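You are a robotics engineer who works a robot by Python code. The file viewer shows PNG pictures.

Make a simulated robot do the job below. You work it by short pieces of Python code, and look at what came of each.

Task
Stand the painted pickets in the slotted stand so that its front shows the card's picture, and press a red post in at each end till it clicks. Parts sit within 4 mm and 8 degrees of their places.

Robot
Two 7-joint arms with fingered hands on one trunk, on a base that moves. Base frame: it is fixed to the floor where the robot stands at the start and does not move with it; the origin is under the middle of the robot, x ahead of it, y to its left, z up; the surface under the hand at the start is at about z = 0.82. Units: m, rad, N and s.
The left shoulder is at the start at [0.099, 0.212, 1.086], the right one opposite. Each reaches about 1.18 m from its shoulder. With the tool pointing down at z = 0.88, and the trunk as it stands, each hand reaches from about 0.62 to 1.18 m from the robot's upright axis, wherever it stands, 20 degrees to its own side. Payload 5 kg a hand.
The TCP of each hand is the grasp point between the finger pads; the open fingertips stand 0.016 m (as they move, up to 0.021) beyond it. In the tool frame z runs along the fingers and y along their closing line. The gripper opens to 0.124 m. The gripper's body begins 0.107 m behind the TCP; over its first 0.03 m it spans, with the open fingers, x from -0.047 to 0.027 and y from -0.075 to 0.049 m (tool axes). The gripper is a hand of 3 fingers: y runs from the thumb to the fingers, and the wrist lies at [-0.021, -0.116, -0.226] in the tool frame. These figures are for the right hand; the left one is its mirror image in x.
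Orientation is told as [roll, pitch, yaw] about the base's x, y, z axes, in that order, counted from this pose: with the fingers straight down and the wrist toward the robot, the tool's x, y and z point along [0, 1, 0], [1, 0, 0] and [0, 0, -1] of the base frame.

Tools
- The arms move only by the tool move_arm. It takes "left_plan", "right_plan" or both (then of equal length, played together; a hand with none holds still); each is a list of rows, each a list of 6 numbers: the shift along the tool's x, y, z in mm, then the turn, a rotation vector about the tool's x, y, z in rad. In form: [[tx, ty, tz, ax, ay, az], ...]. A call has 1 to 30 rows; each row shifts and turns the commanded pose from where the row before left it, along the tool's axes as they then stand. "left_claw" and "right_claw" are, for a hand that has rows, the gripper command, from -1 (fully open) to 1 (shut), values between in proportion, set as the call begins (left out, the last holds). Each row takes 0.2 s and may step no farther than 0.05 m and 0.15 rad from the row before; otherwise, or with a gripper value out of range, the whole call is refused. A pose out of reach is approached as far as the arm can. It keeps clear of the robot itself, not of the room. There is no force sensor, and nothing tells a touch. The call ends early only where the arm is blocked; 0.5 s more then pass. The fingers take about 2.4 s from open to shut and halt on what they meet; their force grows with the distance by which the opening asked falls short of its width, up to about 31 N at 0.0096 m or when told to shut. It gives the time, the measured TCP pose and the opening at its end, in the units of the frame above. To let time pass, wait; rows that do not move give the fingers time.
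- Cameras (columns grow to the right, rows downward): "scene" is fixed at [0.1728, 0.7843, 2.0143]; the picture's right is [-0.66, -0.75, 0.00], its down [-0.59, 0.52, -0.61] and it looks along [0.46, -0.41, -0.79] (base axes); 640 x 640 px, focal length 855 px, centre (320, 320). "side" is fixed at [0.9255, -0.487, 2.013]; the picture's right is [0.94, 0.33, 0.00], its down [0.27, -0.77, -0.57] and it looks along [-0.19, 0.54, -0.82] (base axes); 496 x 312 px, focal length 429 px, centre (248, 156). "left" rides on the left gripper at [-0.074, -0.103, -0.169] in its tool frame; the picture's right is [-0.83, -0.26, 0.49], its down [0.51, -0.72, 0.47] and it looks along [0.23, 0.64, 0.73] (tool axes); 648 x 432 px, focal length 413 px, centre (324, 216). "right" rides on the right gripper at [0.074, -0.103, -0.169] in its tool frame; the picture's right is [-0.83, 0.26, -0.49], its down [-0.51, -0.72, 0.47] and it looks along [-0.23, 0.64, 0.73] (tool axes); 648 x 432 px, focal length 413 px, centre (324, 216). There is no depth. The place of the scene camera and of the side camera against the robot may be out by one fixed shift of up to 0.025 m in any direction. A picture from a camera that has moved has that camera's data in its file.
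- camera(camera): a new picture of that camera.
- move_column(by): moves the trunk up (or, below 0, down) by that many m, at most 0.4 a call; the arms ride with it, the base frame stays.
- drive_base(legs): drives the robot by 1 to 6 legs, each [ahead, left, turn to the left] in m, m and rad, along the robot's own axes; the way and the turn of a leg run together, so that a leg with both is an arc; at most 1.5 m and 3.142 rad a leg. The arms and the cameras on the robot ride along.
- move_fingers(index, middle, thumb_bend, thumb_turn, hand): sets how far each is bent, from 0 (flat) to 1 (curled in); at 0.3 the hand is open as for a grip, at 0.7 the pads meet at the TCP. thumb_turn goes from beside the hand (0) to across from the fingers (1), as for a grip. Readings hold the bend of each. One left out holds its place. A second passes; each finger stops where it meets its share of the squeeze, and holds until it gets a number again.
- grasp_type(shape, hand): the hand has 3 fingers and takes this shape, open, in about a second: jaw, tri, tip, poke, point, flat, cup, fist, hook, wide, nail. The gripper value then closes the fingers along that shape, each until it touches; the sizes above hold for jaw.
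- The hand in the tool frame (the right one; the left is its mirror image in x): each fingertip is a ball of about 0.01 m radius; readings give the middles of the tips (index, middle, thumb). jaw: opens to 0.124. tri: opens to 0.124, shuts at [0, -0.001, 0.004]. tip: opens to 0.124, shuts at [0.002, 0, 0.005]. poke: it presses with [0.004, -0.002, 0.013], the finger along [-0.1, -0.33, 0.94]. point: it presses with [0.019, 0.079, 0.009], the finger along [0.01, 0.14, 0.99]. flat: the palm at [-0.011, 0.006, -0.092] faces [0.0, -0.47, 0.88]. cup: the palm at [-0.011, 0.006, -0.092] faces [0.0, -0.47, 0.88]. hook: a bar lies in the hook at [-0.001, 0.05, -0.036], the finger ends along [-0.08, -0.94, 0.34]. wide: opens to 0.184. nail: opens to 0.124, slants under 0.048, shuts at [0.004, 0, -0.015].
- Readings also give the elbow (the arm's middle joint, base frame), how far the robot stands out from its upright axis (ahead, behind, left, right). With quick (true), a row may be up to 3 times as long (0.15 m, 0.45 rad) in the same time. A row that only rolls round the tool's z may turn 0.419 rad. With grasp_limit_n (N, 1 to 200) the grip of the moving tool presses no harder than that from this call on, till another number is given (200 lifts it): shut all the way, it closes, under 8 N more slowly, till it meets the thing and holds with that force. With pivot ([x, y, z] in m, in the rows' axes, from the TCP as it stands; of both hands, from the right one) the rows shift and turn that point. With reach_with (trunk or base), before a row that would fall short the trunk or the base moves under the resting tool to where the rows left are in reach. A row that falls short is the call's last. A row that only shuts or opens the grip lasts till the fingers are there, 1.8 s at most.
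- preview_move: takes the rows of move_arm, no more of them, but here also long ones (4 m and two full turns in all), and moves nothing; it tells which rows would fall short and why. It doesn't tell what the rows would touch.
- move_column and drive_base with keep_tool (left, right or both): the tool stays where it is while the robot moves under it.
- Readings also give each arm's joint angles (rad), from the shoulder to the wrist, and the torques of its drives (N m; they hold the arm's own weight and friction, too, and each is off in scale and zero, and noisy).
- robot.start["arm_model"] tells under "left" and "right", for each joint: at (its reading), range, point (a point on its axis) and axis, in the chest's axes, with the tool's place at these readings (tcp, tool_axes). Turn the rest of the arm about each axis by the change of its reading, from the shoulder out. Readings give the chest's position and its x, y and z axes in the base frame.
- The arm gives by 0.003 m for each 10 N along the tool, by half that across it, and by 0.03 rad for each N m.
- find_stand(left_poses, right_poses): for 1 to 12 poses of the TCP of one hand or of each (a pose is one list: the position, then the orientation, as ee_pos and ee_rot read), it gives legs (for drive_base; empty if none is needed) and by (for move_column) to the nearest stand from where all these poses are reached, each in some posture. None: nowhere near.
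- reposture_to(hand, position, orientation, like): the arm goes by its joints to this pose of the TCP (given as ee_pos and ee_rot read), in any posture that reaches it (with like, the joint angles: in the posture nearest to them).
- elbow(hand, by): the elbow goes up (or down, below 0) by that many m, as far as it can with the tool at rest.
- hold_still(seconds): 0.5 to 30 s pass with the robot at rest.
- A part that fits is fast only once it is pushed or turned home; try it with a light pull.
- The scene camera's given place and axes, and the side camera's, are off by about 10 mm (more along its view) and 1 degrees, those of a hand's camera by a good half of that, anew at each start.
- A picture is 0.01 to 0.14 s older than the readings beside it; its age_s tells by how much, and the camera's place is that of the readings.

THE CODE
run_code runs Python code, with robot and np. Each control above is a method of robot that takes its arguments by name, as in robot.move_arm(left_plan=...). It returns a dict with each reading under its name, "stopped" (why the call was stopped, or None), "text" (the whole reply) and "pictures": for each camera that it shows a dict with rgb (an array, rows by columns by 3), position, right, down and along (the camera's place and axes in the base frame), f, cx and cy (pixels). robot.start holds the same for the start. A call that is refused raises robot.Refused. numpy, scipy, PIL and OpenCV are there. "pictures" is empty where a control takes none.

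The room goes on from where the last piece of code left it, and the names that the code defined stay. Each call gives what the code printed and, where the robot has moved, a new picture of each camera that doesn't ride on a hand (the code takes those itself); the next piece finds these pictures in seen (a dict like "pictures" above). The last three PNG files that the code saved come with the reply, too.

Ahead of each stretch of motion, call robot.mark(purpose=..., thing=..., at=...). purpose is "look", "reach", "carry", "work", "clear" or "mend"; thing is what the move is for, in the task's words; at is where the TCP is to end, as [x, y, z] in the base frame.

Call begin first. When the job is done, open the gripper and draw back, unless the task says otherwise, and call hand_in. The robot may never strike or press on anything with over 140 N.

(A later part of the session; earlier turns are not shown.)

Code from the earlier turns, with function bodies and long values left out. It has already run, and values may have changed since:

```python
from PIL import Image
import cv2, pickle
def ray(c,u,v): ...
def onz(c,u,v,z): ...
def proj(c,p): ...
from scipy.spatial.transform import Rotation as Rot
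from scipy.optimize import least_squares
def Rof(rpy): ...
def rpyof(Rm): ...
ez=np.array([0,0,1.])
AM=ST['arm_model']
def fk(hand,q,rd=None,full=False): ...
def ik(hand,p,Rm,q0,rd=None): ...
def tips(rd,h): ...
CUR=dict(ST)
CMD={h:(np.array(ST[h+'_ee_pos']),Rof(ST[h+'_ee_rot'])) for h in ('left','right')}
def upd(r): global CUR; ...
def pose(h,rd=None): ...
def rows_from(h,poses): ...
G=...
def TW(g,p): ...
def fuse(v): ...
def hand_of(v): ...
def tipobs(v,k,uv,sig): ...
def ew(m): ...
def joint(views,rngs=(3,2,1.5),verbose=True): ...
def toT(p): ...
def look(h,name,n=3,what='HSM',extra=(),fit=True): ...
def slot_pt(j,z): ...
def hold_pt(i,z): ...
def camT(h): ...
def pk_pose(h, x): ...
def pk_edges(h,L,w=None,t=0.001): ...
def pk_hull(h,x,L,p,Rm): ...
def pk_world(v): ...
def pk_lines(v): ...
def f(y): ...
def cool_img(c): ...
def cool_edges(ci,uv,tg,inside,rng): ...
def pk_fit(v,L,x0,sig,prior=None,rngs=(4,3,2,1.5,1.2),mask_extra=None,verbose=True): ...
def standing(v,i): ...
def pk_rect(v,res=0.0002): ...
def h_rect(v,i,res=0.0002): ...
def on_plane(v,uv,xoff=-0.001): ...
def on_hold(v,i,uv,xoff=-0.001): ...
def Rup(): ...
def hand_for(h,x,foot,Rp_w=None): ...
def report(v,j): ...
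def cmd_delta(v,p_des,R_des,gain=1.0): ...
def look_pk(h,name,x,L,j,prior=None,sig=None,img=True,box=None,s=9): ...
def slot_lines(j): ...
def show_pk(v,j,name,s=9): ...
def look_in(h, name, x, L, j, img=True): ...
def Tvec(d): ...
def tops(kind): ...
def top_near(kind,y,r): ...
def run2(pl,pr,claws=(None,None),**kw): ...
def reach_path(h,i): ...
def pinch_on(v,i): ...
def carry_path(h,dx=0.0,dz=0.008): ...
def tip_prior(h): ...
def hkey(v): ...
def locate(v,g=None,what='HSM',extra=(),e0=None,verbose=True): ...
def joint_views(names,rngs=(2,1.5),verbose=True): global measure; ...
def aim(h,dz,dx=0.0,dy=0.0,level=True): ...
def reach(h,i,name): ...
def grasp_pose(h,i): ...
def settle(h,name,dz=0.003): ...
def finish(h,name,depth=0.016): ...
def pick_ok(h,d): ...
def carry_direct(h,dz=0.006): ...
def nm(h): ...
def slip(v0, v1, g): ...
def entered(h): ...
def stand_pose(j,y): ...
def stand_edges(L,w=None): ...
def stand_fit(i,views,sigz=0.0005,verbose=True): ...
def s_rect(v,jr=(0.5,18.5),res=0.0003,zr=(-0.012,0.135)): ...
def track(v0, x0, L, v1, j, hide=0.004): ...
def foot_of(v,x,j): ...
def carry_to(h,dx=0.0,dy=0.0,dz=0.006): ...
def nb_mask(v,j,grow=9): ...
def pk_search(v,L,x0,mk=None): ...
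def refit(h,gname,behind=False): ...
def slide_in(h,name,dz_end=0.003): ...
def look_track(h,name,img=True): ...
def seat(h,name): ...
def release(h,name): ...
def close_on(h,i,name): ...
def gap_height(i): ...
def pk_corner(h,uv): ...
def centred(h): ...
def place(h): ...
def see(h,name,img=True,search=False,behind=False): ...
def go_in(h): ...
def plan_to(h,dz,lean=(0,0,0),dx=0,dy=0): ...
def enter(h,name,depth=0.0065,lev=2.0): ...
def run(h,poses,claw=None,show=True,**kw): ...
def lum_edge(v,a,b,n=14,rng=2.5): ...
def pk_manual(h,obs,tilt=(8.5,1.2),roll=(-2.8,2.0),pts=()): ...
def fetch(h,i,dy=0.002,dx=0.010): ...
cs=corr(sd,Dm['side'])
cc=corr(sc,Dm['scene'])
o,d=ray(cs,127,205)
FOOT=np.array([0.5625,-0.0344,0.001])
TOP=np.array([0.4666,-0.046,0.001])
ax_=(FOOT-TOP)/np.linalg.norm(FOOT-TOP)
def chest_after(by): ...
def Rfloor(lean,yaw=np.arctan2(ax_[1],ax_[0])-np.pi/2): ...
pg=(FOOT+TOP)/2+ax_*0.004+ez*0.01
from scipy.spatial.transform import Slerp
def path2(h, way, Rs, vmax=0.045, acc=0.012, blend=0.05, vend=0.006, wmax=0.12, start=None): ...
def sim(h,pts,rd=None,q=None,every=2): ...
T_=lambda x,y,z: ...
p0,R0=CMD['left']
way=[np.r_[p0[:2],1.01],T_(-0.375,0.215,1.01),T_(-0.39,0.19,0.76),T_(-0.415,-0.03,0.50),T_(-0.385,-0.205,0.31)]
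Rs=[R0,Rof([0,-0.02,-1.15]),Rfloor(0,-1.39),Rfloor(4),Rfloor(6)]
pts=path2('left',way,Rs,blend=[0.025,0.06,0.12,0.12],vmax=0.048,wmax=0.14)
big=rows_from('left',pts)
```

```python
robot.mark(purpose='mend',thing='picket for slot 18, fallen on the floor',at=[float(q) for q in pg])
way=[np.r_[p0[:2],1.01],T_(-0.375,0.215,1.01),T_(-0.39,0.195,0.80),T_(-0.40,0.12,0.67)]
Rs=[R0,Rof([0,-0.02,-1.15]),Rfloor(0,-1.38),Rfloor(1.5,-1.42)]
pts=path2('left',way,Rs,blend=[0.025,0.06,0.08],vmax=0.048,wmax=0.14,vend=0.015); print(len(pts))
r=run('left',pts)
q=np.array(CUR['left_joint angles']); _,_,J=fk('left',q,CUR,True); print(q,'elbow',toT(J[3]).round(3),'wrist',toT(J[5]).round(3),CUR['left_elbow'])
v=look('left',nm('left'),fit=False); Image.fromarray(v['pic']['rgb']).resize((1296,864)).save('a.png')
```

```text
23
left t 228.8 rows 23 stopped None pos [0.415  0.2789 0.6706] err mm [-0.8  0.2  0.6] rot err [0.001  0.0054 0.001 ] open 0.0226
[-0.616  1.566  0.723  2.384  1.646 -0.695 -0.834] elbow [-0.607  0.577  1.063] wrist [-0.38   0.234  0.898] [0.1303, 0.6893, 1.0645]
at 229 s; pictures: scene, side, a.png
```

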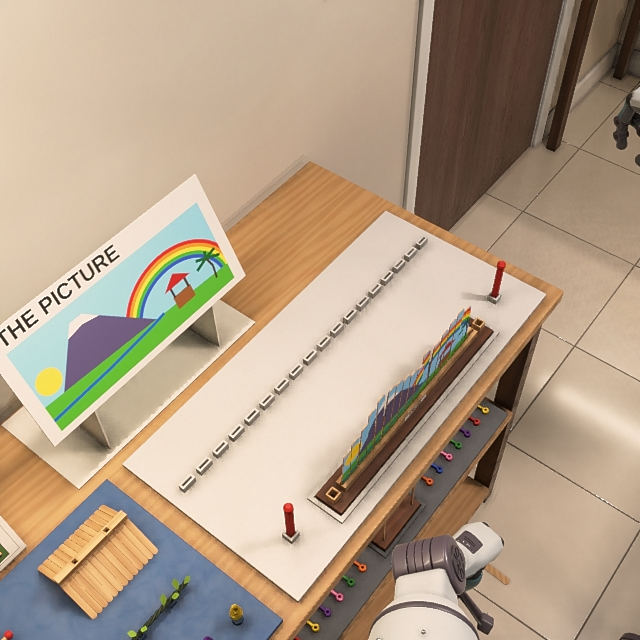

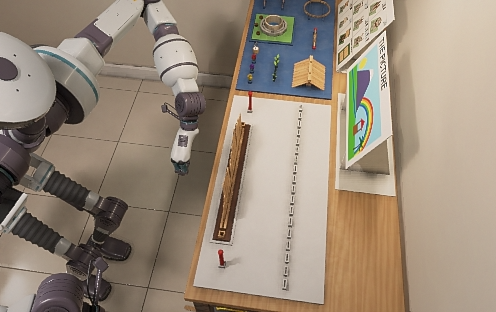

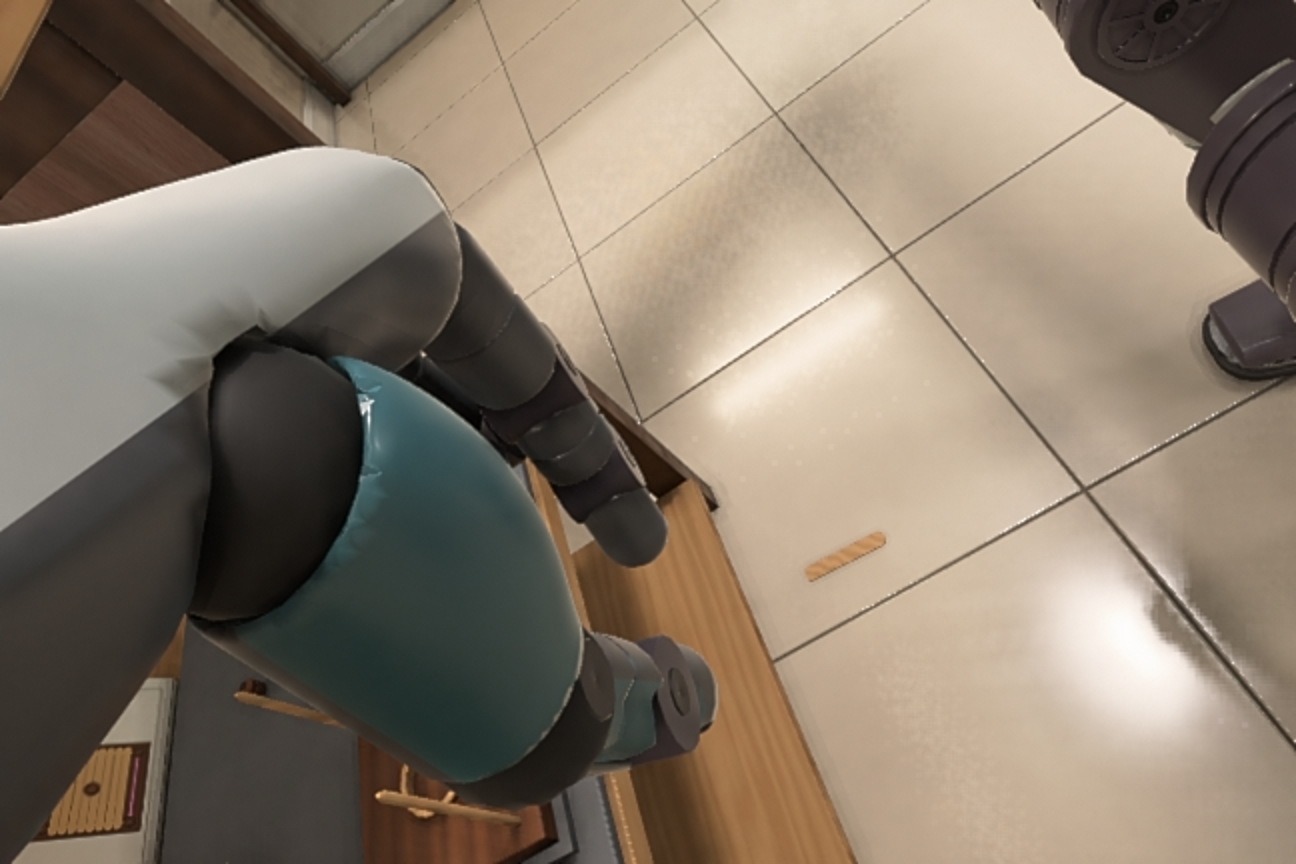

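```python
def floor_picket(v,guess=None,name='b.png',zt=0.002):
    c=v['cam']; mid=(FOOT+TOP)/2 if guess is None else guess; res=0.0002
    a=np.arange(-0.075,0.075,res); b=np.arange(0.03,-0.03,-res); A,B=np.meshgrid(a,b); nx=np.cross(ez,ax_)
    P=np.r_[mid[:2],zt]+A[...,None]*ax_+B[...,None]*nx; uv=proj(c,P).astype(np.float32)
    im=cv2.remap(c['rgb'],uv[...,0],uv[...,1],cv2.INTER_CUBIC); f=im.astype(np.float32); s=cv2.GaussianBlur((f[...,0]-f[...,2])/(f.sum(2)+10),(0,0),2)
    bg=np.median(s); fg=np.percentile(s,95); m=(s>(bg+fg)/2).astype(np.uint8); m=cv2.morphologyEx(m,cv2.MORPH_OPEN,np.ones((9,9),np.uint8))
    n,lab,st,_=cv2.connectedComponentsWithStats(m); k=1+st[1:,4].argmax(); Q=P[lab==k][:,:2]; c0=Q.mean(0); w,V=np.linalg.eigh(np.cov(Q.T)); d=V[:,1]*np.sign(V[:,1]@ax_[:2])
    t=(Q-c0)@d; u=(Q-c0)@[-d[1],d[0]]; kk=np.abs(u)<0.002
    ft=np.r_[c0+d*t[kk].max(),zt]; tp=np.r_[c0+d*t[kk].min(),zt]
    print('foot',ft.round(4),'top',tp.round(4),'len %.1f wid %.1f ang %.2f'%(np.linalg.norm(ft-tp)*1e3,np.sqrt(12*w[0])*1e3,np.degrees(np.arctan2(d[1],d[0]))))
    cn,_=cv2.findContours((lab==k).astype(np.uint8),cv2.RETR_EXTERNAL,cv2.CHAIN_APPROX_NONE); im=im.copy(); cv2.drawContours(im,cn,-1,(255,0,255),1); Image.fromarray(im).resize((1500,600)).save(name)
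    return ft,tp
ft,tp=floor_picket(v)
way=[T_(-0.412,-0.03,0.50),T_(-0.385,-0.205,0.31)]
pts=path2('left',way,[Rfloor(4),Rfloor(6)],blend=[0.12],vmax=0.048,wmax=0.14,acc=0.016)
sim('left',pts)
print(robot.preview_move(left_plan=rows_from('left',pts))['text'])
```

```text
foot [ 0.5645 -0.0314  0.002 ] top [ 0.4692 -0.0434  0.002 ] len 96.0 wid 18.2 ang 7.21
0 tcp [-0.401  0.11   0.658] wrist [-0.382  0.225  0.884] elbow [-0.583  0.57   1.076] [-0.41  1.63  0.45  2.38  1.61 -0.61 -0.8 ] 0.0
2 tcp [-0.405  0.058  0.6  ] wrist [-0.388  0.173  0.826] elbow [-0.441  0.498  1.123] [-0.58  1.99  0.38  2.34  1.14 -0.23 -0.27] 0.0
4 tcp [-0.408 -0.004  0.53 ] wrist [-0.394  0.111  0.756] elbow [-0.35   0.413  1.077] [-0.85  2.24  0.5   2.25  0.13 -0.24  0.8 ] 0.0
6 tcp [-0.405 -0.067  0.46 ] wrist [-0.394  0.048  0.687] elbow [-0.304  0.335  1.013] [-1.04  2.43  0.6   2.11 -0.14 -0.32  1.12] 0.0
8 tcp [-0.397 -0.13   0.391] wrist [-0.381  0.001  0.632] elbow [-0.288  0.277  0.966] [-1.15  2.57  0.66  1.95 -0.24 -0.32  1.26] 2.1
10 tcp [-0.388 -0.187  0.33 ] wrist [-0.358  0.001  0.627] elbow [-0.287  0.276  0.966] [-1.15  2.57  0.67  1.9  -0.36 -0.25  1.38] 10.02
12 tcp [-0.385 -0.205  0.31 ] wrist [-0.353  0.     0.626] elbow [-0.287  0.276  0.966] [-1.15  2.57  0.68  1.89 -0.4  -0.23  1.42] 12.63
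every row is in reach
left fingertips at the last pose, as now bent (base frame): [[0.489, -0.061, 0.306], [0.495, -0.034, 0.369], [0.486, -0.016, 0.307]]
at 229 s; pictures: scene, side, b.png
```

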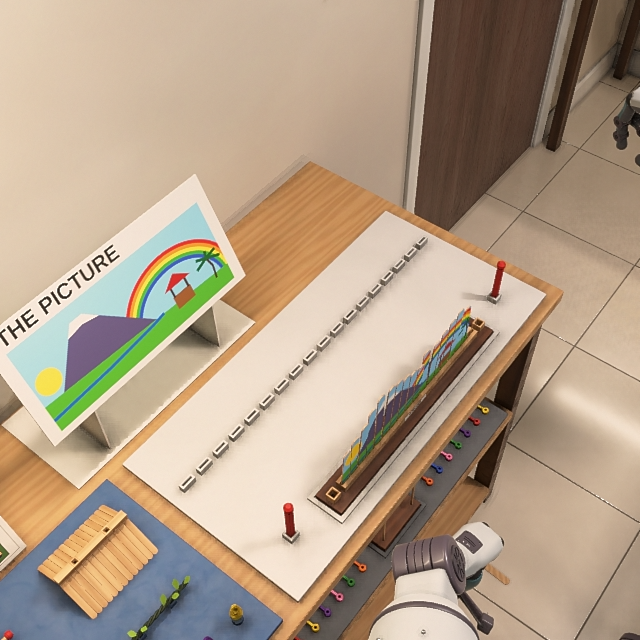

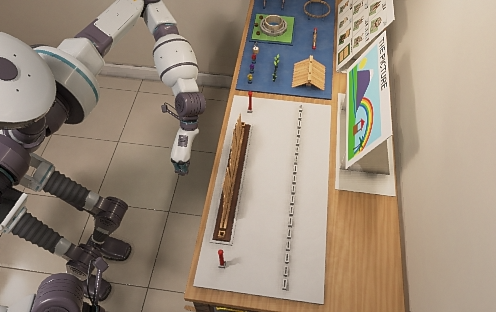

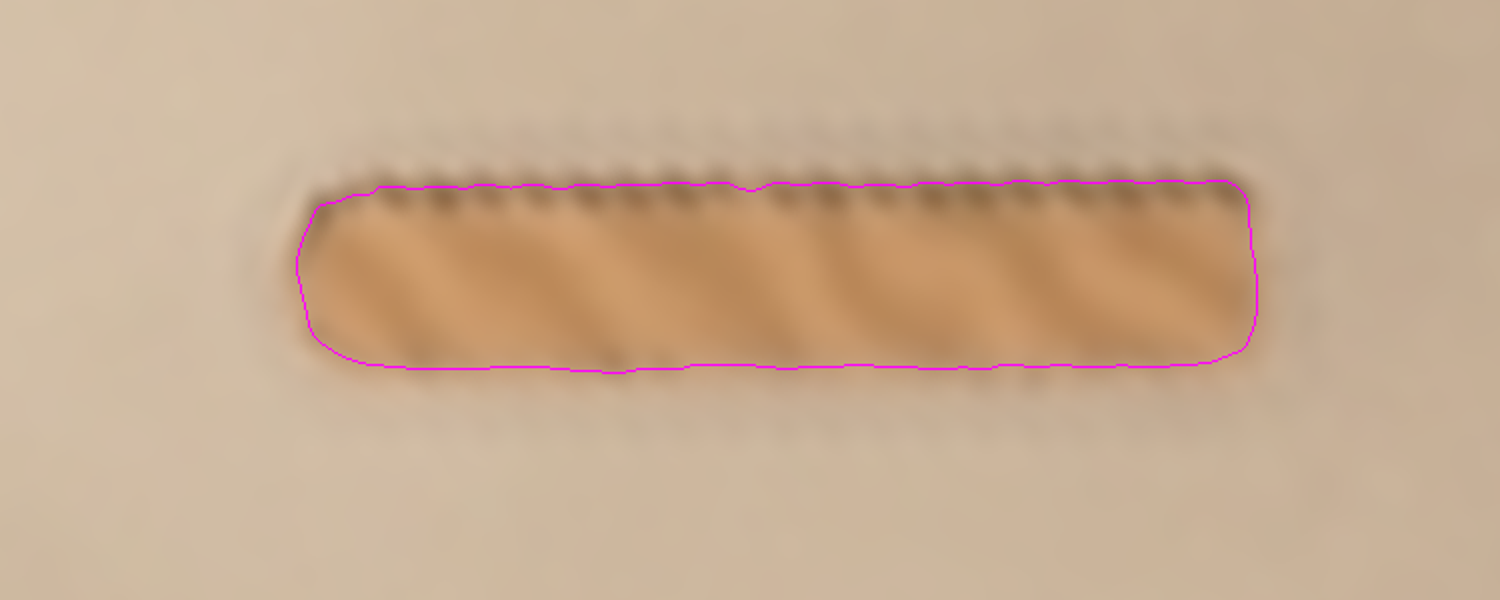

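```python
FOOT,TOP=ft.copy(),tp.copy(); ax_=(FOOT-TOP)/np.linalg.norm(FOOT-TOP)
def Rfloor(lean,yaw=None):
    yaw=np.arctan2(ax_[1],ax_[0])-np.pi/2 if yaw is None else yaw
    return Rot.from_rotvec(-np.cross(ez,ax_)*np.radians(-lean)*-1).as_matrix()@Rof([0,0,yaw])
print(rpyof(Rfloor(6)), Rfloor(6)@[0,0,1])
pts=path2('left',[T_(-0.412,0.0,0.535)],[Rfloor(4)],vmax=0.048,acc=0.018,vend=0.018)
r=run('left',pts)
def arm(h):
    q=np.array(CUR[h+'_joint angles']); _,_,J=fk(h,q,CUR,True); print(h,q,'elbow',toT(J[3]).round(3),'wrist',toT(J[5]).round(3)); return J
arm('left')
pts=path2('left',[T_(-0.385,-0.205,0.31)],[Rfloor(6)],vmax=0.048,acc=0.016)
sim('left',pts)
```

```text
[ 0.1047  0.     -1.445 ] [ 0.1037  0.0131 -0.9945]
left t 230.6 rows 6 stopped None pos [0.4243 0.1579 0.5369] err mm [-1.7 -0.7  1.9] rot err [ 0.0044  0.0054 -0.001 ] open 0.0226
left [-1.044  2.066  0.78   2.276  0.71  -0.344  0.105] elbow [-0.408  0.469  1.029] wrist [-0.402  0.114  0.764]
0 tcp [-0.411 -0.011  0.523] wrist [-0.399  0.105  0.75 ] elbow [-0.347  0.409  1.068] [-0.88  2.25  0.53  2.24  0.09 -0.26  0.83] 0.0
2 tcp [-0.404 -0.064  0.464] wrist [-0.394  0.051  0.691] elbow [-0.306  0.339  1.016] [-1.03  2.42  0.6   2.11 -0.14 -0.32  1.12] 0.0
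4 tcp [-0.395 -0.129  0.394] wrist [-0.382 -0.     0.632] elbow [-0.289  0.277  0.965] [-1.15  2.57  0.66  1.95 -0.23 -0.32  1.26] 1.76
6 tcp [-0.387 -0.186  0.331] wrist [-0.359  0.     0.626] elbow [-0.289  0.277  0.965] [-1.15  2.57  0.68  1.9  -0.35 -0.25  1.38] 9.9
8 tcp [-0.385 -0.205  0.31 ] wrist [-0.354  0.     0.625] elbow [-0.289  0.277  0.965] [-1.15  2.57  0.68  1.89 -0.39 -0.24  1.42] 12.58
at 231 s; pictures: scene, side
```

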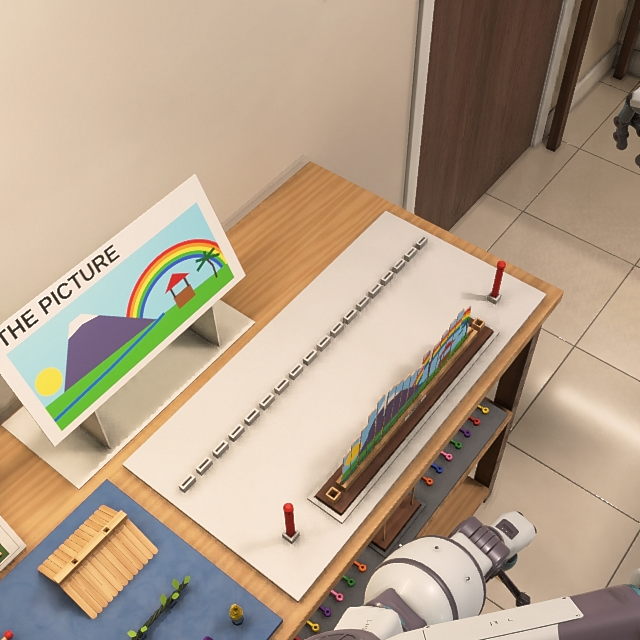

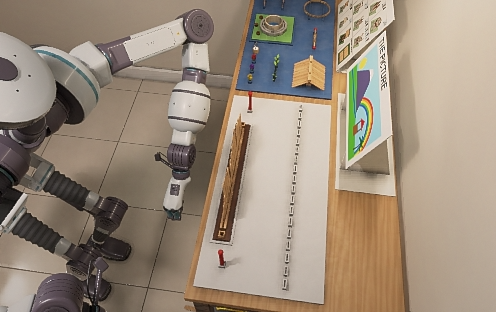

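```python
q0=np.array(CUR['left_joint angles'])
def body_pts(h,q,rd):
    p,Rm,J=fk(h,q,rd,True); s=1 if h=='right' else -1
    el,wr=J[3],J[5]; out={'elbow':(el,0.085),'fore':(wr+(el-wr)*0.37,0.095),'wrist':(wr,0.08),'palm':(p+Rm@[0,-0.02,-0.11],0.06),'tcp':(p,0.03),'cam':(p+Rm@[s*0.074,-0.103,-0.169],0.03)}
    return out
def clear_front(h,q,rd):
    # distance of the arm's parts from the table (front at x'=-0.266, top with the pickets at 0.99)
    res={}
    for k,(c,r) in body_pts(h,q,rd).items():
        t=toT(c); d1=np.hypot(max(-0.266-t[0],0),max(t[2]-0.83,0)); d2=np.hypot(max(-0.20-t[0],0),max(t[2]-0.99,0)); res[k]=round(min(d1,d2)-r,3)
    return res
for tgt,lean in ((T_(-0.40,-0.205,0.33),6),(T_(-0.43,-0.18,0.34),6),(T_(-0.45,-0.15,0.36),8)):
  for qs in ([1.0,0.57,-1.3,1.66,0.77,-0.63,-0.5],[0.6,0.45,-0.8,1.66,0.77,-0.63,-0.8]):
    def ik_like(h,p,Rm,qs,rd):
        rg=np.array(AM[h]['range']); f=lambda q: np.r_[(fk(h,q,rd)[0]-p)*100,Rot.from_matrix(fk(h,q,rd)[1]@Rm.T).as_rotvec()*30,0.05*(q-qs)]
        return least_squares(f,np.clip(qs,rg[:,0]+.01,rg[:,1]-.01),bounds=(rg[:,0],rg[:,1])).x
    q1=ik_like('left',tgt,Rfloor(lean),np.array(qs),CUR); print(toT(tgt).round(3),q1.round(2))
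    for f in np.linspace(0,1,7):
        q=q0+(q1-q0)*f; p,Rm=fk('left',q,CUR); a=CMD['left'][0]; u=(tgt-a)/np.linalg.norm(tgt-a); dev=np.linalg.norm((p-a)-u*np.clip((p-a)@u,0,np.linalg.norm(tgt-a)))
        cl=clear_front('left',q,CUR); print('   %.2f'%f,toT(p).round(3),'dev %.3f'%dev,min(cl.items(),key=lambda x:x[1]))
```

```text
[-0.4   -0.205  0.33 ] [ 1.01  0.58 -1.27  1.73  0.72 -0.68 -0.45]
   0.00 [-0.416  0.     0.537] dev 0.004 ('fore', np.float64(0.047))
   0.17 [-0.341  0.197  0.523] dev 0.209 ('wrist', np.float64(0.032))
   0.33 [-0.352  0.322  0.493] dev 0.330 ('palm', np.float64(0.046))
   0.50 [-0.395  0.324  0.419] dev 0.345 ('palm', np.float64(0.081))
   0.67 [-0.415  0.2    0.339] dev 0.280 ('palm', np.float64(0.096))
   0.83 [-0.408 -0.001  0.306] dev 0.161 ('wrist', np.float64(0.074))
   1.00 [-0.4   -0.205  0.33 ] dev 0.000 ('wrist', np.float64(0.05))
[-0.4   -0.205  0.33 ] [ 0.72  0.44 -0.86  1.73  0.71 -0.89 -0.78]
   0.00 [-0.416  0.     0.537] dev 0.004 ('fore', np.float64(0.047))
   0.17 [-0.333  0.201  0.524] dev 0.216 ('wrist', np.float64(0.03))
   0.33 [-0.343  0.341  0.498] dev 0.350 ('palm', np.float64(0.041))
   0.50 [-0.393  0.364  0.426] dev 0.381 ('palm', np.float64(0.083))
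   0.67 [-0.424  0.255  0.338] dev 0.323 ('palm', np.float64(0.106))
   0.83 [-0.417  0.045  0.294] dev 0.202 ('wrist', np.float64(0.083))
   1.00 [-0.4   -0.205  0.33 ] dev 0.000 ('wrist', np.float64(0.05))
[-0.43 -0.18  0.34] [ 0.96  0.64 -1.25  1.82  0.66 -0.69 -0.41]
   0.00 [-0.416  0.     0.537] dev 0.004 ('fore', np.float64(0.047))
   0.17 [-0.349  0.188  0.523] dev 0.198 ('wrist', np.float64(0.037))
   0.33 [-0.361  0.307  0.496] dev 0.314 ('palm', np.float64(0.055))
   0.50 [-0.404  0.313  0.43 ] dev 0.330 ('palm', np.float64(0.091))
   0.67 [-0.43   0.201  0.357] dev 0.269 ('palm', np.float64(0.112))
   0.83 [-0.431  0.014  0.322] dev 0.155 ('wrist', np.float64(0.097))
   1.00 [-0.43 -0.18  0.34] dev 0.000 ('wrist', np.float64(0.08))
[-0.43 -0.18  0.34] [ 0.66  0.5  -0.84  1.82  0.69 -0.89 -0.76]
   0.00 [-0.416  0.     0.537] dev 0.004 ('fore', np.float64(0.047))
   0.17 [-0.343  0.191  0.524] dev 0.204 ('wrist', np.float64(0.035))
   0.33 [-0.354  0.324  0.5  ] dev 0.331 ('palm', np.float64(0.052))
   0.50 [-0.404  0.348  0.436] dev 0.362 ('palm', np.float64(0.094))
   0.67 [-0.439  0.25   0.355] dev 0.309 ('wrist', np.float64(0.122))
   0.83 [-0.44   0.056  0.311] dev 0.194 ('wrist', np.float64(0.106))
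   1.00 [-0.43 -0.18  0.34] dev 0.000 ('wrist', np.float64(0.08))
[-0.45 -0.15  0.36] [ 0.89  0.72 -1.22  1.93  0.58 -0.7  -0.38]
   0.00 [-0.416  0.     0.537] dev 0.004 ('fore', np.float64(0.047))
   0.17 [-0.358  0.176  0.525] dev 0.185 ('wrist', np.float64(0.042))
   0.33 [-0.369  0.289  0.503] dev 0.294 ('palm', np.float64(0.064))
   0.50 [-0.41   0.298  0.446] dev 0.311 ('palm', np.float64(0.099))
   0.67 [-0.438  0.201  0.381] dev 0.255 ('palm', np.float64(0.123))
   0.83 [-0.445  0.032  0.347] dev 0.147 ('wrist', np.float64(0.118))
   1.00 [-0.45 -0.15  0.36] dev 0.000 ('wrist', np.float64(0.108))
[-0.45 -0.15  0.36] [ 0.59  0.56 -0.81  1.93  0.64 -0.88 -0.74]
   0.00 [-0.416  0.     0.537] dev 0.004 ('fore', np.float64(0.047))
   0.17 [-0.352  0.179  0.525] dev 0.189 ('wrist', np.float64(0.041))
   0.33 [-0.364  0.302  0.505] dev 0.308 ('palm', np.float64(0.062))
   0.50 [-0.411  0.328  0.45 ] dev 0.339 ('palm', np.float64(0.103))
   0.67 [-0.447  0.243  0.379] dev 0.291 ('wrist', np.float64(0.133))
   0.83 [-0.455  0.068  0.338] dev 0.182 ('wrist', np.float64(0.127))
   1.00 [-0.45 -0.15  0.36] dev 0.000 ('wrist', np.float64(0.108))
at 231 s; pictures: none, as the robot has not moved
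```

```python
pts=path2('left',[T_(-0.42,0.195,0.64)],[Rfloor(3)],vmax=0.048,acc=0.018,vend=0.015)
sim('left',pts,every=1)
r=run('left',pts); arm('left')
```

```text
0 tcp [-0.413  0.014  0.543] wrist [-0.4    0.13   0.769] elbow [-0.373  0.438  1.086] [-0.81  2.17  0.48  2.28  0.25 -0.23  0.63] 0.0
1 tcp [-0.414  0.043  0.558] wrist [-0.401  0.158  0.784] elbow [-0.388  0.452  1.115] [-0.68  2.14  0.35  2.3   0.23 -0.17  0.65] 0.0
2 tcp [-0.415  0.081  0.579] wrist [-0.401  0.196  0.805] elbow [-0.413  0.47   1.153] [-0.51  2.1   0.17  2.32  0.27 -0.09  0.57] 0.0
3 tcp [-0.417  0.119  0.599] wrist [-0.402  0.234  0.825] elbow [-0.438  0.481  1.192] [-0.31  2.09 -0.03  2.33  0.25  0.01  0.57] 0.0
4 tcp [-0.418  0.157  0.62 ] wrist [-0.403  0.272  0.846] elbow [-0.465  0.488  1.228] [-0.12  2.1  -0.23  2.33  0.16  0.11  0.63] 0.0
5 tcp [-0.42   0.183  0.634] wrist [-0.403  0.298  0.86 ] elbow [-0.489  0.496  1.247] [ 0.01  2.1  -0.36  2.33  0.04  0.17  0.73] 0.0
6 tcp [-0.42   0.195  0.64 ] wrist [-0.404  0.31   0.866] elbow [-0.504  0.502  1.253] [ 0.08  2.08 -0.42  2.32 -0.07  0.21  0.83] 0.0
left t 232.6 rows 7 stopped None pos [0.381  0.3495 0.6418] err mm [-1.4  0.7  1.8] rot err [ 0.0014 -0.0035 -0.002 ] open 0.0226
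left [-0.068  2.269 -0.41   2.325  0.841  0.293 -0.04 ] elbow [-0.442  0.441  1.29 ] wrist [-0.405  0.309  0.869]
at 233 s; pictures: scene, side
```

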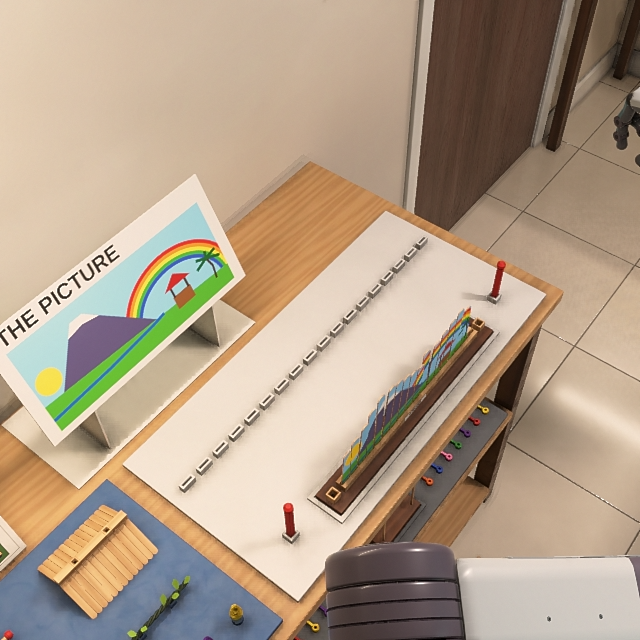

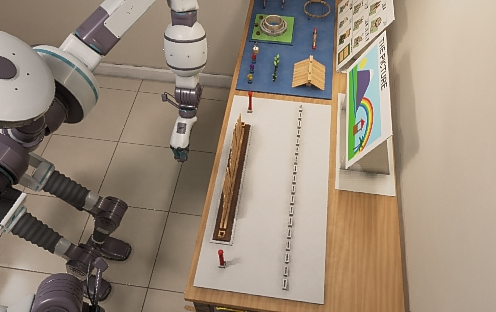

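```python
def jac(h,q,rd):
    p,Rm=fk(h,q,rd); Jm=np.zeros((6,7))
    for i in range(7):
        dq=np.zeros(7); dq[i]=1e-5; p2,R2=fk(h,q+dq,rd); Jm[:3,i]=(p2-p)/1e-5; Jm[3:,i]=Rot.from_matrix(R2@Rm.T).as_rotvec()/1e-5
    return Jm
def dls(h,q,p,Rm,rd,n=8):
    rg=np.array(AM[h]['range'])
    for _ in range(n):
        pp,RR=fk(h,q,rd); e=np.r_[p-pp,Rot.from_matrix(Rm@RR.T).as_rotvec()]; Jm=jac(h,q,rd)
        q=np.clip(q+Jm.T@np.linalg.solve(Jm@Jm.T+1e-4*np.eye(6),e),rg[:,0],rg[:,1])
    return q
def sim2(h,pts,q,rd=None,every=2,sub=3):
    rd=rd or CUR; pp,RR=fk(h,q,rd)
    for k,(p,Rm) in enumerate(pts):
        for s in range(1,sub+1): q=dls(h,q,pp+(p-pp)*s/sub,RR@Rot.from_rotvec(Rot.from_matrix(RR.T@Rm).as_rotvec()*s/sub).as_matrix(),rd,2)
        pp,RR=p,Rm
        if every and (k%every==0 or k==len(pts)-1): J=fk(h,q,rd,True)[2]; print('  ',k,'elbow',toT(J[3]).round(3),q.round(2),min(clear_front(h,q,rd).items(),key=lambda x:x[1]))
    return q
q=np.array(CUR['left_joint angles']); pp,RR=fk('left',q,CUR); prev=None; cand=[]
for k in range(130):
    Jm=jac('left',q,CUR); n=np.linalg.svd(Jm)[2][-1]
    if prev is None: n*=-np.sign(fk('left',q+n*0.01,CUR,True)[2][3][2]-fk('left',q,CUR,True)[2][3][2])
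    else: n*=np.sign(n@prev)
    prev=n; q=dls('left',q+0.05*n,pp,RR,CUR,2)
    if k%8==0: print(k,toT(fk('left',q,CUR,True)[2][3]).round(3),q.round(2)); cand.append(q.copy())
pts=path2('left',[T_(-0.42,-0.0,0.50),T_(-0.40,-0.205,0.31)],[Rfloor(4),Rfloor(6)],blend=[0.12],vmax=0.048,acc=0.016)
for qc in cand[6:14:2]:
    print('from',qc.round(2)); sim2('left',pts,qc,every=4)
```

```text
0 [-0.446  0.445  1.288] [-0.06  2.26 -0.41  2.32  0.81  0.28 -0.01]
8 [-0.469  0.47   1.277] [-0.01  2.19 -0.41  2.32  0.52  0.23  0.25]
16 [-0.487  0.487  1.266] [ 0.03  2.13 -0.41  2.32  0.24  0.21  0.52]
24 [-0.503  0.501  1.256] [ 0.07  2.08 -0.42  2.32 -0.05  0.2   0.8 ]
32 [-0.519  0.515  1.244] [ 0.12  2.04 -0.43  2.32 -0.33  0.21  1.07]
40 [-0.539  0.53   1.229] [ 0.19  1.98 -0.46  2.32 -0.62  0.24  1.34]
48 [-0.565  0.548  1.206] [ 0.3   1.9  -0.52  2.32 -0.89  0.31  1.58]
56 [-0.598  0.565  1.174] [ 0.5   1.81 -0.66  2.32 -1.09  0.4   1.76]
64 [-0.623  0.576  1.147] [ 0.78  1.75 -0.89  2.32 -1.2   0.48  1.85]
72 [-0.64   0.581  1.128] [ 1.07  1.72 -1.14  2.32 -1.26  0.54  1.89]
80 [-0.652  0.585  1.112] [ 1.37  1.71 -1.41  2.32 -1.3   0.59  1.92]
88 [-0.663  0.587  1.097] [ 1.66  1.71 -1.68  2.32 -1.33  0.63  1.93]
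96 [-0.675  0.588  1.081] [ 1.95  1.72 -1.94  2.32 -1.36  0.67  1.95]
104 [-0.689  0.589  1.061] [ 2.24  1.75 -2.21  2.32 -1.39  0.73  1.97]
112 [-0.71   0.587  1.03 ] [ 2.54  1.8  -2.45  2.32 -1.43  0.82  1.99]
120 [-0.734  0.581  0.99 ] [ 2.75  1.89 -2.57  2.33 -1.48  0.93  2.01]
128 [-0.738  0.58   0.983] [ 2.78  1.91 -2.57  2.33 -1.49  0.95  2.01]
from [ 0.3   1.9  -0.52  2.32 -0.89  0.31  1.58]
   0 elbow [-0.55   0.544  1.195] [ 0.17  1.9  -0.41  2.32 -0.94  0.27  1.65] ('wrist', np.float64(0.061))
   4 elbow [-0.324  0.371  1.141] [-0.67  2.37  0.17  2.26 -0.9  -0.29  1.85] ('fore', np.float64(0.035))
   8 elbow [-0.281  0.28   1.007] [-1.05  2.57  0.46  2.01 -0.56 -0.43  1.67] ('fore', np.float64(-0.007))
   12 elbow [-0.287  0.275  0.97 ] [-1.15  2.57  0.7   1.77 -0.3  -0.4   1.37] ('fore', np.float64(-0.067))
   13 elbow [-0.287  0.275  0.97 ] [-1.15  2.57  0.72  1.76 -0.29 -0.4   1.36] ('fore', np.float64(-0.071))
from [ 0.78  1.75 -0.89  2.32 -1.2   0.48  1.85]
   0 elbow [-0.618  0.577  1.126] [ 0.76  1.71 -0.87  2.32 -1.29  0.49  1.93] ('wrist', np.float64(0.061))
   4 elbow [-0.596  0.536  0.902] [ 0.76  1.23 -0.87  2.26 -1.98  0.71  2.46] ('wrist', np.float64(0.06))
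   8 elbow [-0.587  0.414  0.739] [ 0.8   0.8  -0.97  2.01 -2.29  0.81  2.53] ('wrist', np.float64(0.056))
   12 elbow [-0.581  0.297  0.666] [ 0.84  0.52 -1.05  1.69 -2.4   0.75  2.48] ('wrist', np.float64(0.05))
   13 elbow [-0.58   0.293  0.664] [ 0.84  0.51 -1.05  1.68 -2.4   0.75  2.48] ('wrist', np.float64(0.05))
from [ 1.37  1.71 -1.41  2.32 -1.3   0.59  1.92]
   0 elbow [-0.641  0.583  1.099] [ 1.35  1.68 -1.41  2.32 -1.35  0.57  1.97] ('wrist', np.float64(0.061))
   4 elbow [-0.541  0.536  0.956] [ 1.28  1.3  -1.45  2.26 -2.01  0.55  2.58] ('wrist', np.float64(0.06))
   8 elbow [-0.491  0.425  0.806] [ 1.17  0.9  -1.44  2.01 -2.35  0.61  2.82] ('wrist', np.float64(0.056))
   12 elbow [-0.481  0.31   0.721] [ 1.13  0.6  -1.45  1.69 -2.45  0.57  2.82] ('wrist', np.float64(0.05))
   13 elbow [-0.481  0.305  0.719] [ 1.13  0.59 -1.45  1.68 -2.45  0.56  2.82] ('wrist', np.float64(0.05))
from [ 1.95  1.72 -1.94  2.32 -1.36  0.67  1.95]
   0 elbow [-0.659  0.586  1.077] [ 1.94  1.68 -1.96  2.32 -1.39  0.64  1.99] ('wrist', np.float64(0.061))
   4 elbow [-0.495  0.524  0.999] [ 1.77  1.27 -2.01  2.26 -2.08  0.41  2.73] ('wrist', np.float64(0.06))
   8 elbow [-0.442  0.416  0.843] [ 1.39  0.89 -1.71  2.01 -2.44  0.51  3.  ] ('fore', np.float64(0.056))
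   12 elbow [-0.442  0.304  0.747] [ 1.26  0.6  -1.63  1.69 -2.51  0.5   3.  ] ('wrist', np.float64(0.05))
   13 elbow [-0.442  0.299  0.744] [ 1.26  0.59 -1.63  1.68 -2.51  0.49  3.  ] ('wrist', np.float64(0.05))
at 233 s; pictures: none, as the robot has not moved
```

```python
q0=np.array(CUR['left_joint angles'])
for tgt,lean in ((T_(-0.41,-0.205,0.33),6),(T_(-0.45,-0.1,0.38),6),(T_(-0.45,0.05,0.45),6)):
  for qs in ([1.0,0.57,-1.3,1.66,0.77,-0.63,-0.5],[0.7,0.45,-0.8,1.66,0.77,-0.63,-0.8]):
    q1=ik_like('left',tgt,Rfloor(lean),np.array(qs),CUR); print(toT(tgt).round(3),q1.round(2))
    for f in np.linspace(0,1,7):
        q=q0+(q1-q0)*f; p,Rm=fk('left',q,CUR); a=CMD['left'][0]; u=(tgt-a)/np.linalg.norm(tgt-a); dev=np.linalg.norm((p-a)-u*np.clip((p-a)@u,0,np.linalg.norm(tgt-a)))
        cl=clear_front('left',q,CUR); k=min(cl,key=cl.get); print('   %.2f'%f,toT(p).round(3),'dev %.3f'%dev,k,cl[k])
```

```text
[-0.41  -0.205  0.33 ] [ 0.99  0.58 -1.27  1.74  0.69 -0.68 -0.44]
   0.00 [-0.421  0.194  0.642] dev 0.003 wrist 0.064
   0.17 [-0.391  0.261  0.594] dev 0.086 wrist 0.076
   0.33 [-0.39  0.28  0.52] dev 0.150 palm 0.089
   0.50 [-0.399  0.232  0.434] dev 0.187 palm 0.095
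   0.67 [-0.404  0.122  0.361] dev 0.176 wrist 0.093
   0.83 [-0.405 -0.034  0.323] dev 0.111 wrist 0.074
   1.00 [-0.41  -0.205  0.33 ] dev 0.000 wrist 0.06
[-0.41  -0.205  0.33 ] [ 0.72  0.45 -0.88  1.74  0.7  -0.87 -0.76]
   0.00 [-0.421  0.194  0.642] dev 0.003 wrist 0.064
   0.17 [-0.384  0.249  0.588] dev 0.083 wrist 0.071
   0.33 [-0.376  0.268  0.514] dev 0.150 palm 0.08
   0.50 [-0.382  0.23   0.43 ] dev 0.191 palm 0.085
   0.67 [-0.391  0.131  0.357] dev 0.186 palm 0.088
   0.83 [-0.399 -0.022  0.317] dev 0.123 wrist 0.075
   1.00 [-0.41  -0.205  0.33 ] dev 0.000 wrist 0.06
[-0.45 -0.1   0.38] [ 0.91  0.84 -1.24  1.99  0.68 -0.66 -0.41]
   0.00 [-0.421  0.194  0.642] dev 0.003 wrist 0.064
   0.17 [-0.406  0.248  0.605] dev 0.065 wrist 0.082
   0.33 [-0.413  0.263  0.549] dev 0.114 wrist 0.105
   0.50 [-0.426  0.229  0.484] dev 0.140 wrist 0.119
   0.67 [-0.436  0.148  0.425] dev 0.130 wrist 0.119
   0.83 [-0.443  0.032  0.388] dev 0.082 wrist 0.11
   1.00 [-0.45 -0.1   0.38] dev 0.000 wrist 0.1
[-0.45 -0.1   0.38] [ 0.59  0.69 -0.82  1.99  0.75 -0.85 -0.73]
   0.00 [-0.421  0.194  0.642] dev 0.003 wrist 0.064
   0.17 [-0.402  0.234  0.597] dev 0.061 wrist 0.078
   0.33 [-0.402  0.245  0.54 ] dev 0.110 wrist 0.098
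   0.50 [-0.413  0.217  0.477] dev 0.138 wrist 0.111
   0.67 [-0.426  0.146  0.42 ] dev 0.133 wrist 0.115
   0.83 [-0.438  0.037  0.383] dev 0.088 wrist 0.11
   1.00 [-0.45 -0.1   0.38] dev 0.000 wrist 0.1
[-0.45  0.05  0.45] [ 0.97  1.22 -1.3   2.16  0.93 -0.47 -0.56]
   0.00 [-0.421  0.194  0.642] dev 0.003 wrist 0.064
   0.17 [-0.408  0.244  0.623] dev 0.053 wrist 0.082
   0.33 [-0.412  0.265  0.59 ] dev 0.086 wrist 0.102
   0.50 [-0.423  0.252  0.548] dev 0.101 wrist 0.116
   0.67 [-0.434  0.206  0.505] dev 0.091 wrist 0.12
   0.83 [-0.443  0.135  0.47 ] dev 0.055 wrist 0.113
   1.00 [-0.45  0.05  0.45] dev 0.000 wrist 0.1
[-0.45  0.05  0.45] [ 0.51  1.1  -0.74  2.16  1.03 -0.66 -0.8 ]
   0.00 [-0.421  0.194  0.642] dev 0.003 wrist 0.064
   0.17 [-0.406  0.224  0.614] dev 0.041 wrist 0.075
   0.33 [-0.404  0.237  0.579] dev 0.073 wrist 0.09
   0.50 [-0.411  0.227  0.539] dev 0.088 wrist 0.101
   0.67 [-0.424  0.191  0.5  ] dev 0.083 wrist 0.107
   0.83 [-0.437  0.131  0.468] dev 0.054 wrist 0.106
   1.00 [-0.45  0.05  0.45] dev 0.000 wrist 0.1
at 233 s; pictures: none, as the robot has not moved
```

```python
tgt=T_(-0.43,-0.16,0.345); q1=ik_like('left',tgt,Rfloor(6),np.array([0.85,0.6,-1.05,1.85,0.72,-0.75,-0.6]),CUR); print(q1.round(2))
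for f in np.linspace(0,1,9):
    q=q0+(q1-q0)*f; p,Rm=fk('left',q,CUR); a=CMD['left'][0]; u=(tgt-a)/np.linalg.norm(tgt-a); dev=np.linalg.norm((p-a)-u*np.clip((p-a)@u,0,np.linalg.norm(tgt-a)))
    cl=clear_front('left',q,CUR); assert dev<0.18 and min(cl.values())>0.055,(f,dev,cl)
r=upd(robot.reposture_to(hand='left',position=[float(x) for x in tgt],orientation=[float(x) for x in rpyof(Rfloor(6))],like=[float(x) for x in q1]))
CMD['left']=(tgt,Rfloor(6)); print(r['stopped'],r['time'],pose('left')[0]-tgt); arm('left'); print(r['text'][:300])
v=look('left',nm('left'),fit=False); Image.fromarray(v['pic']['rgb']).resize((1296,864)).save('a.png'); floor_picket(v)
Image.fromarray(np.hstack([robot.camera(camera='side')['pictures']['side']['rgb']])).resize((992,624)).save('c.png')
```

```text
[ 0.8   0.63 -1.06  1.85  0.71 -0.76 -0.58]
None 238.6 [-0.0012  0.0001 -0.0005]
left [ 0.806  0.635 -1.063  1.854  0.703 -0.761 -0.576] elbow [-0.591  0.351  0.688] wrist [-0.426 -0.044  0.572]
time: 238.6
left_ee_pos: [0.4364, -0.0019, 0.3445]
left_ee_rot: [0.105, -0.001, -1.444]
left_opening: 0.0226
left_shape: tip
left_bend: [0.61, 0.93, 0.63, 1.0]
left_fingertips: [[-0.0027, 0.023, 0.0053], [0.0123, -0.0043, -0.0573], [-0.0008, -0.0229, 0.0038]]
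left_joint angles: [0.806, 0.635, -1.063
foot [ 0.5629 -0.0335  0.002 ] top [ 0.4674 -0.0452  0.002 ] len 96.2 wid 17.9 ang 6.99
at 239 s; pictures: scene, side, a.png, b.png, c.png
```

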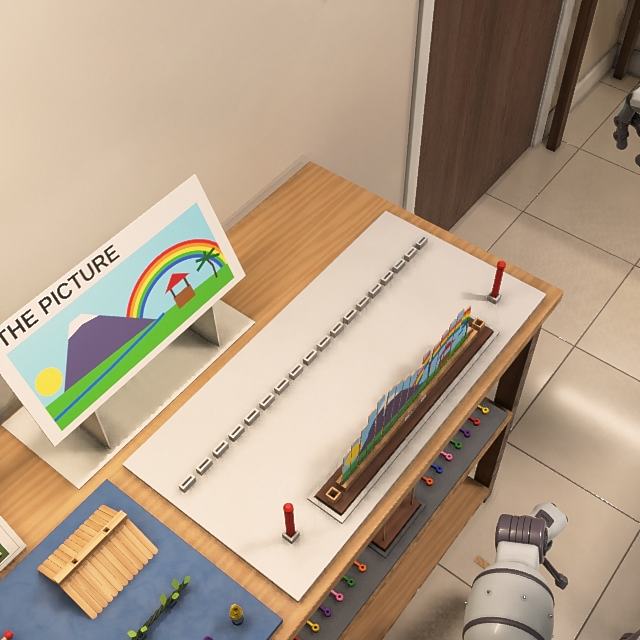

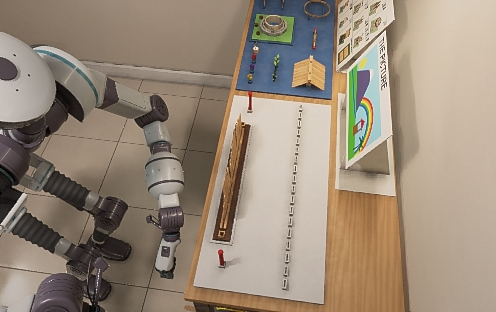

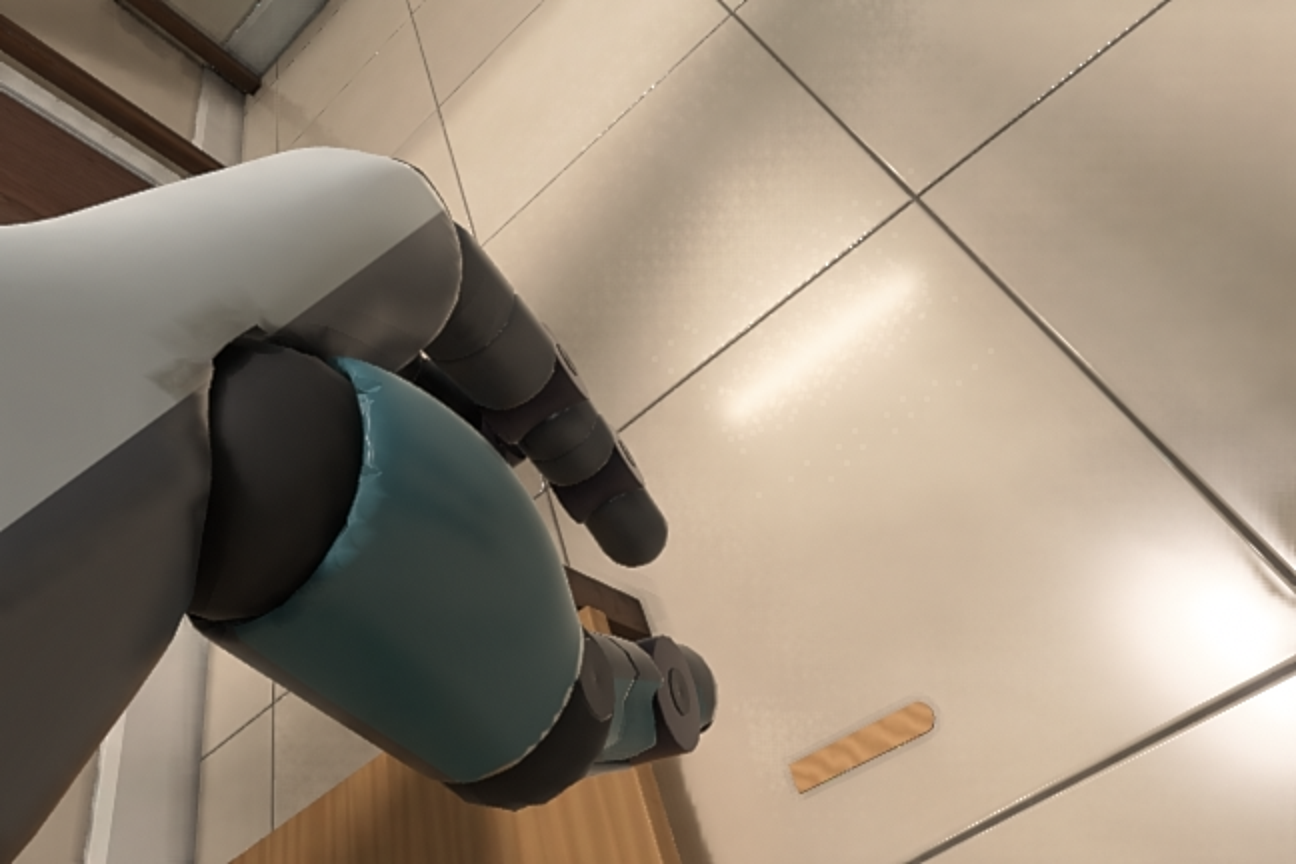

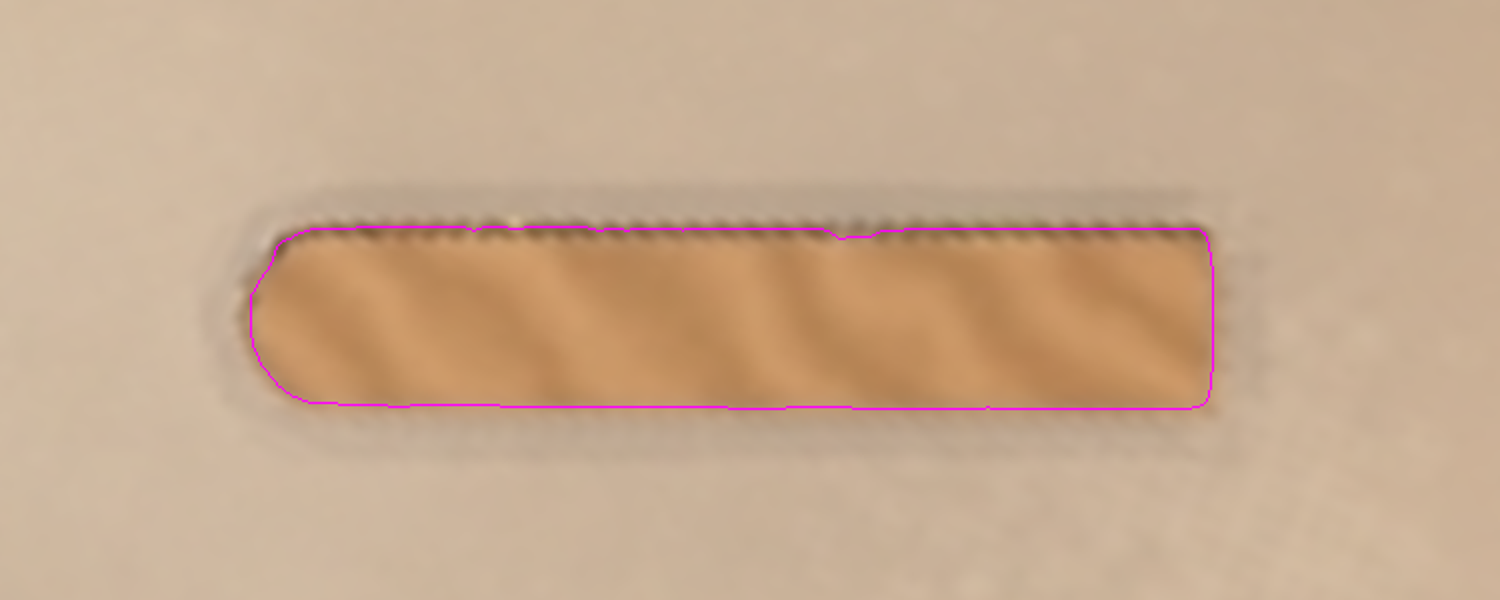

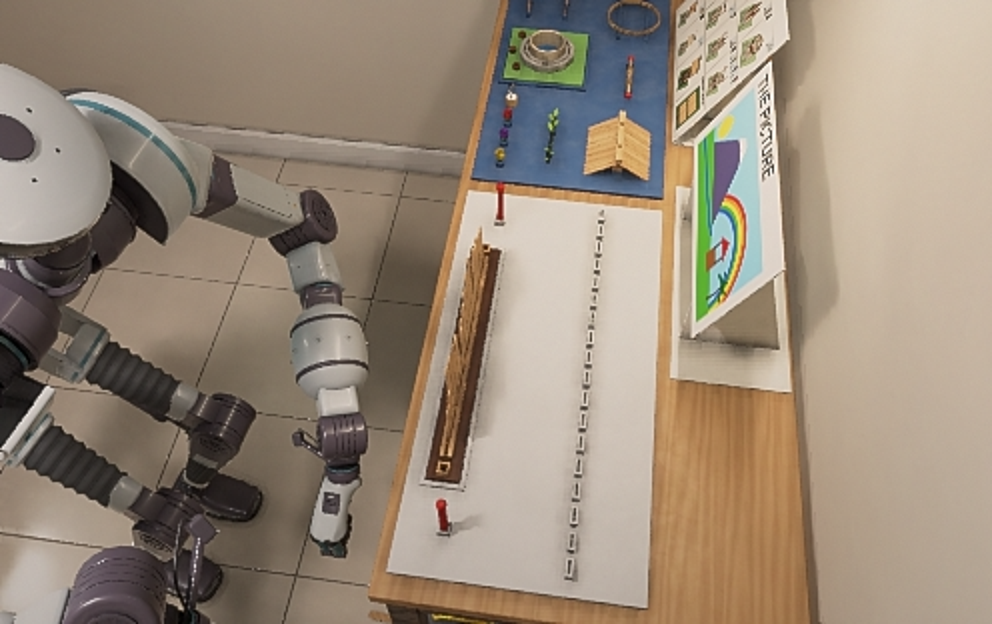

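```python
FOOT,TOP=np.array([0.5629,-0.0335,0.002]),np.array([0.4674,-0.0452,0.002]); ax_=(FOOT-TOP)/np.linalg.norm(FOOT-TOP)
r=upd(robot.move_column(by=-0.2)); print(r['stopped'],r['time'],r['chest position'],r['chest axes'],r['stands out'])
for h in ('left','right'): print(pose(h)[0],CUR[h+'_ee_rot']); arm(h)
r=upd(robot.grasp_type(shape='nail',hand='left')); print({k:r[k] for k in r if k.startswith('left')})
CMD['left']=pose('left'); CMD['right']=pose('right')
print(robot.preview_move(left_plan=[[0]*6])['text'],tips(CUR,'left').round(4))
v=look('left',nm('left'),fit=False); Image.fromarray(v['pic']['rgb']).resize((1296,864)).save('a.png')
```

```text
None 241.7 [0.1441, -0.0008, 0.8806] [[0.6865, -0.0001, -0.7271], [0.0001, 1.0, -0.0001], [0.7271, 0.0, 0.6865]] [0.73, 0.303, 0.568, 0.766]
[ 0.4374 -0.0021  0.1466] [0.104, -0.001, -1.444]
left [ 0.84   0.649 -0.991  1.972  0.595 -0.81  -0.553] elbow [-0.588  0.356  0.467] wrist [-0.426 -0.045  0.372]
[ 0.6799 -0.3719  0.8301] [0.0, -0.156, -0.102]
right [ 1.852  1.372 -0.529  2.306  1.187 -1.548  0.897] elbow [-0.718 -0.794  0.836] wrist [-0.41  -0.547  1.036]
{'left_ee_pos': [0.4376, -0.0021, 0.1461], 'left_ee_rot': [0.101, 0.001, -1.445], 'left_opening': 0.1171, 'left_shape': 'nail', 'left_bend': [0.31, 0.93, 0.33, 0.98], 'left_fingertips': [[0.0001, 0.0693, 0.0046], [0.0123, -0.0043, -0.0573], [-0.0004, -0.0708, 0.0028]], 'left_joint angles': [0.84, 0.649, -0.991, 1.972, 0.597, -0.81, -0.553], 'left_joint torques': [7.83, 10.11, 4.65, 15.87, 1.02, 1.52, 0.33], 'left_elbow': [0.1864, 0.4769, 0.4662]}
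every row is in reach
left fingertips at the last pose, as now bent (base frame): [[0.447, -0.07, 0.141], [0.444, 0.003, 0.203], [0.429, 0.069, 0.143]] [[ 0.4469 -0.0708  0.1415]
 [ 0.4435  0.0029  0.2044]
 [ 0.4286  0.0681  0.1433]]
at 243 s; pictures: scene, side, a.png
```

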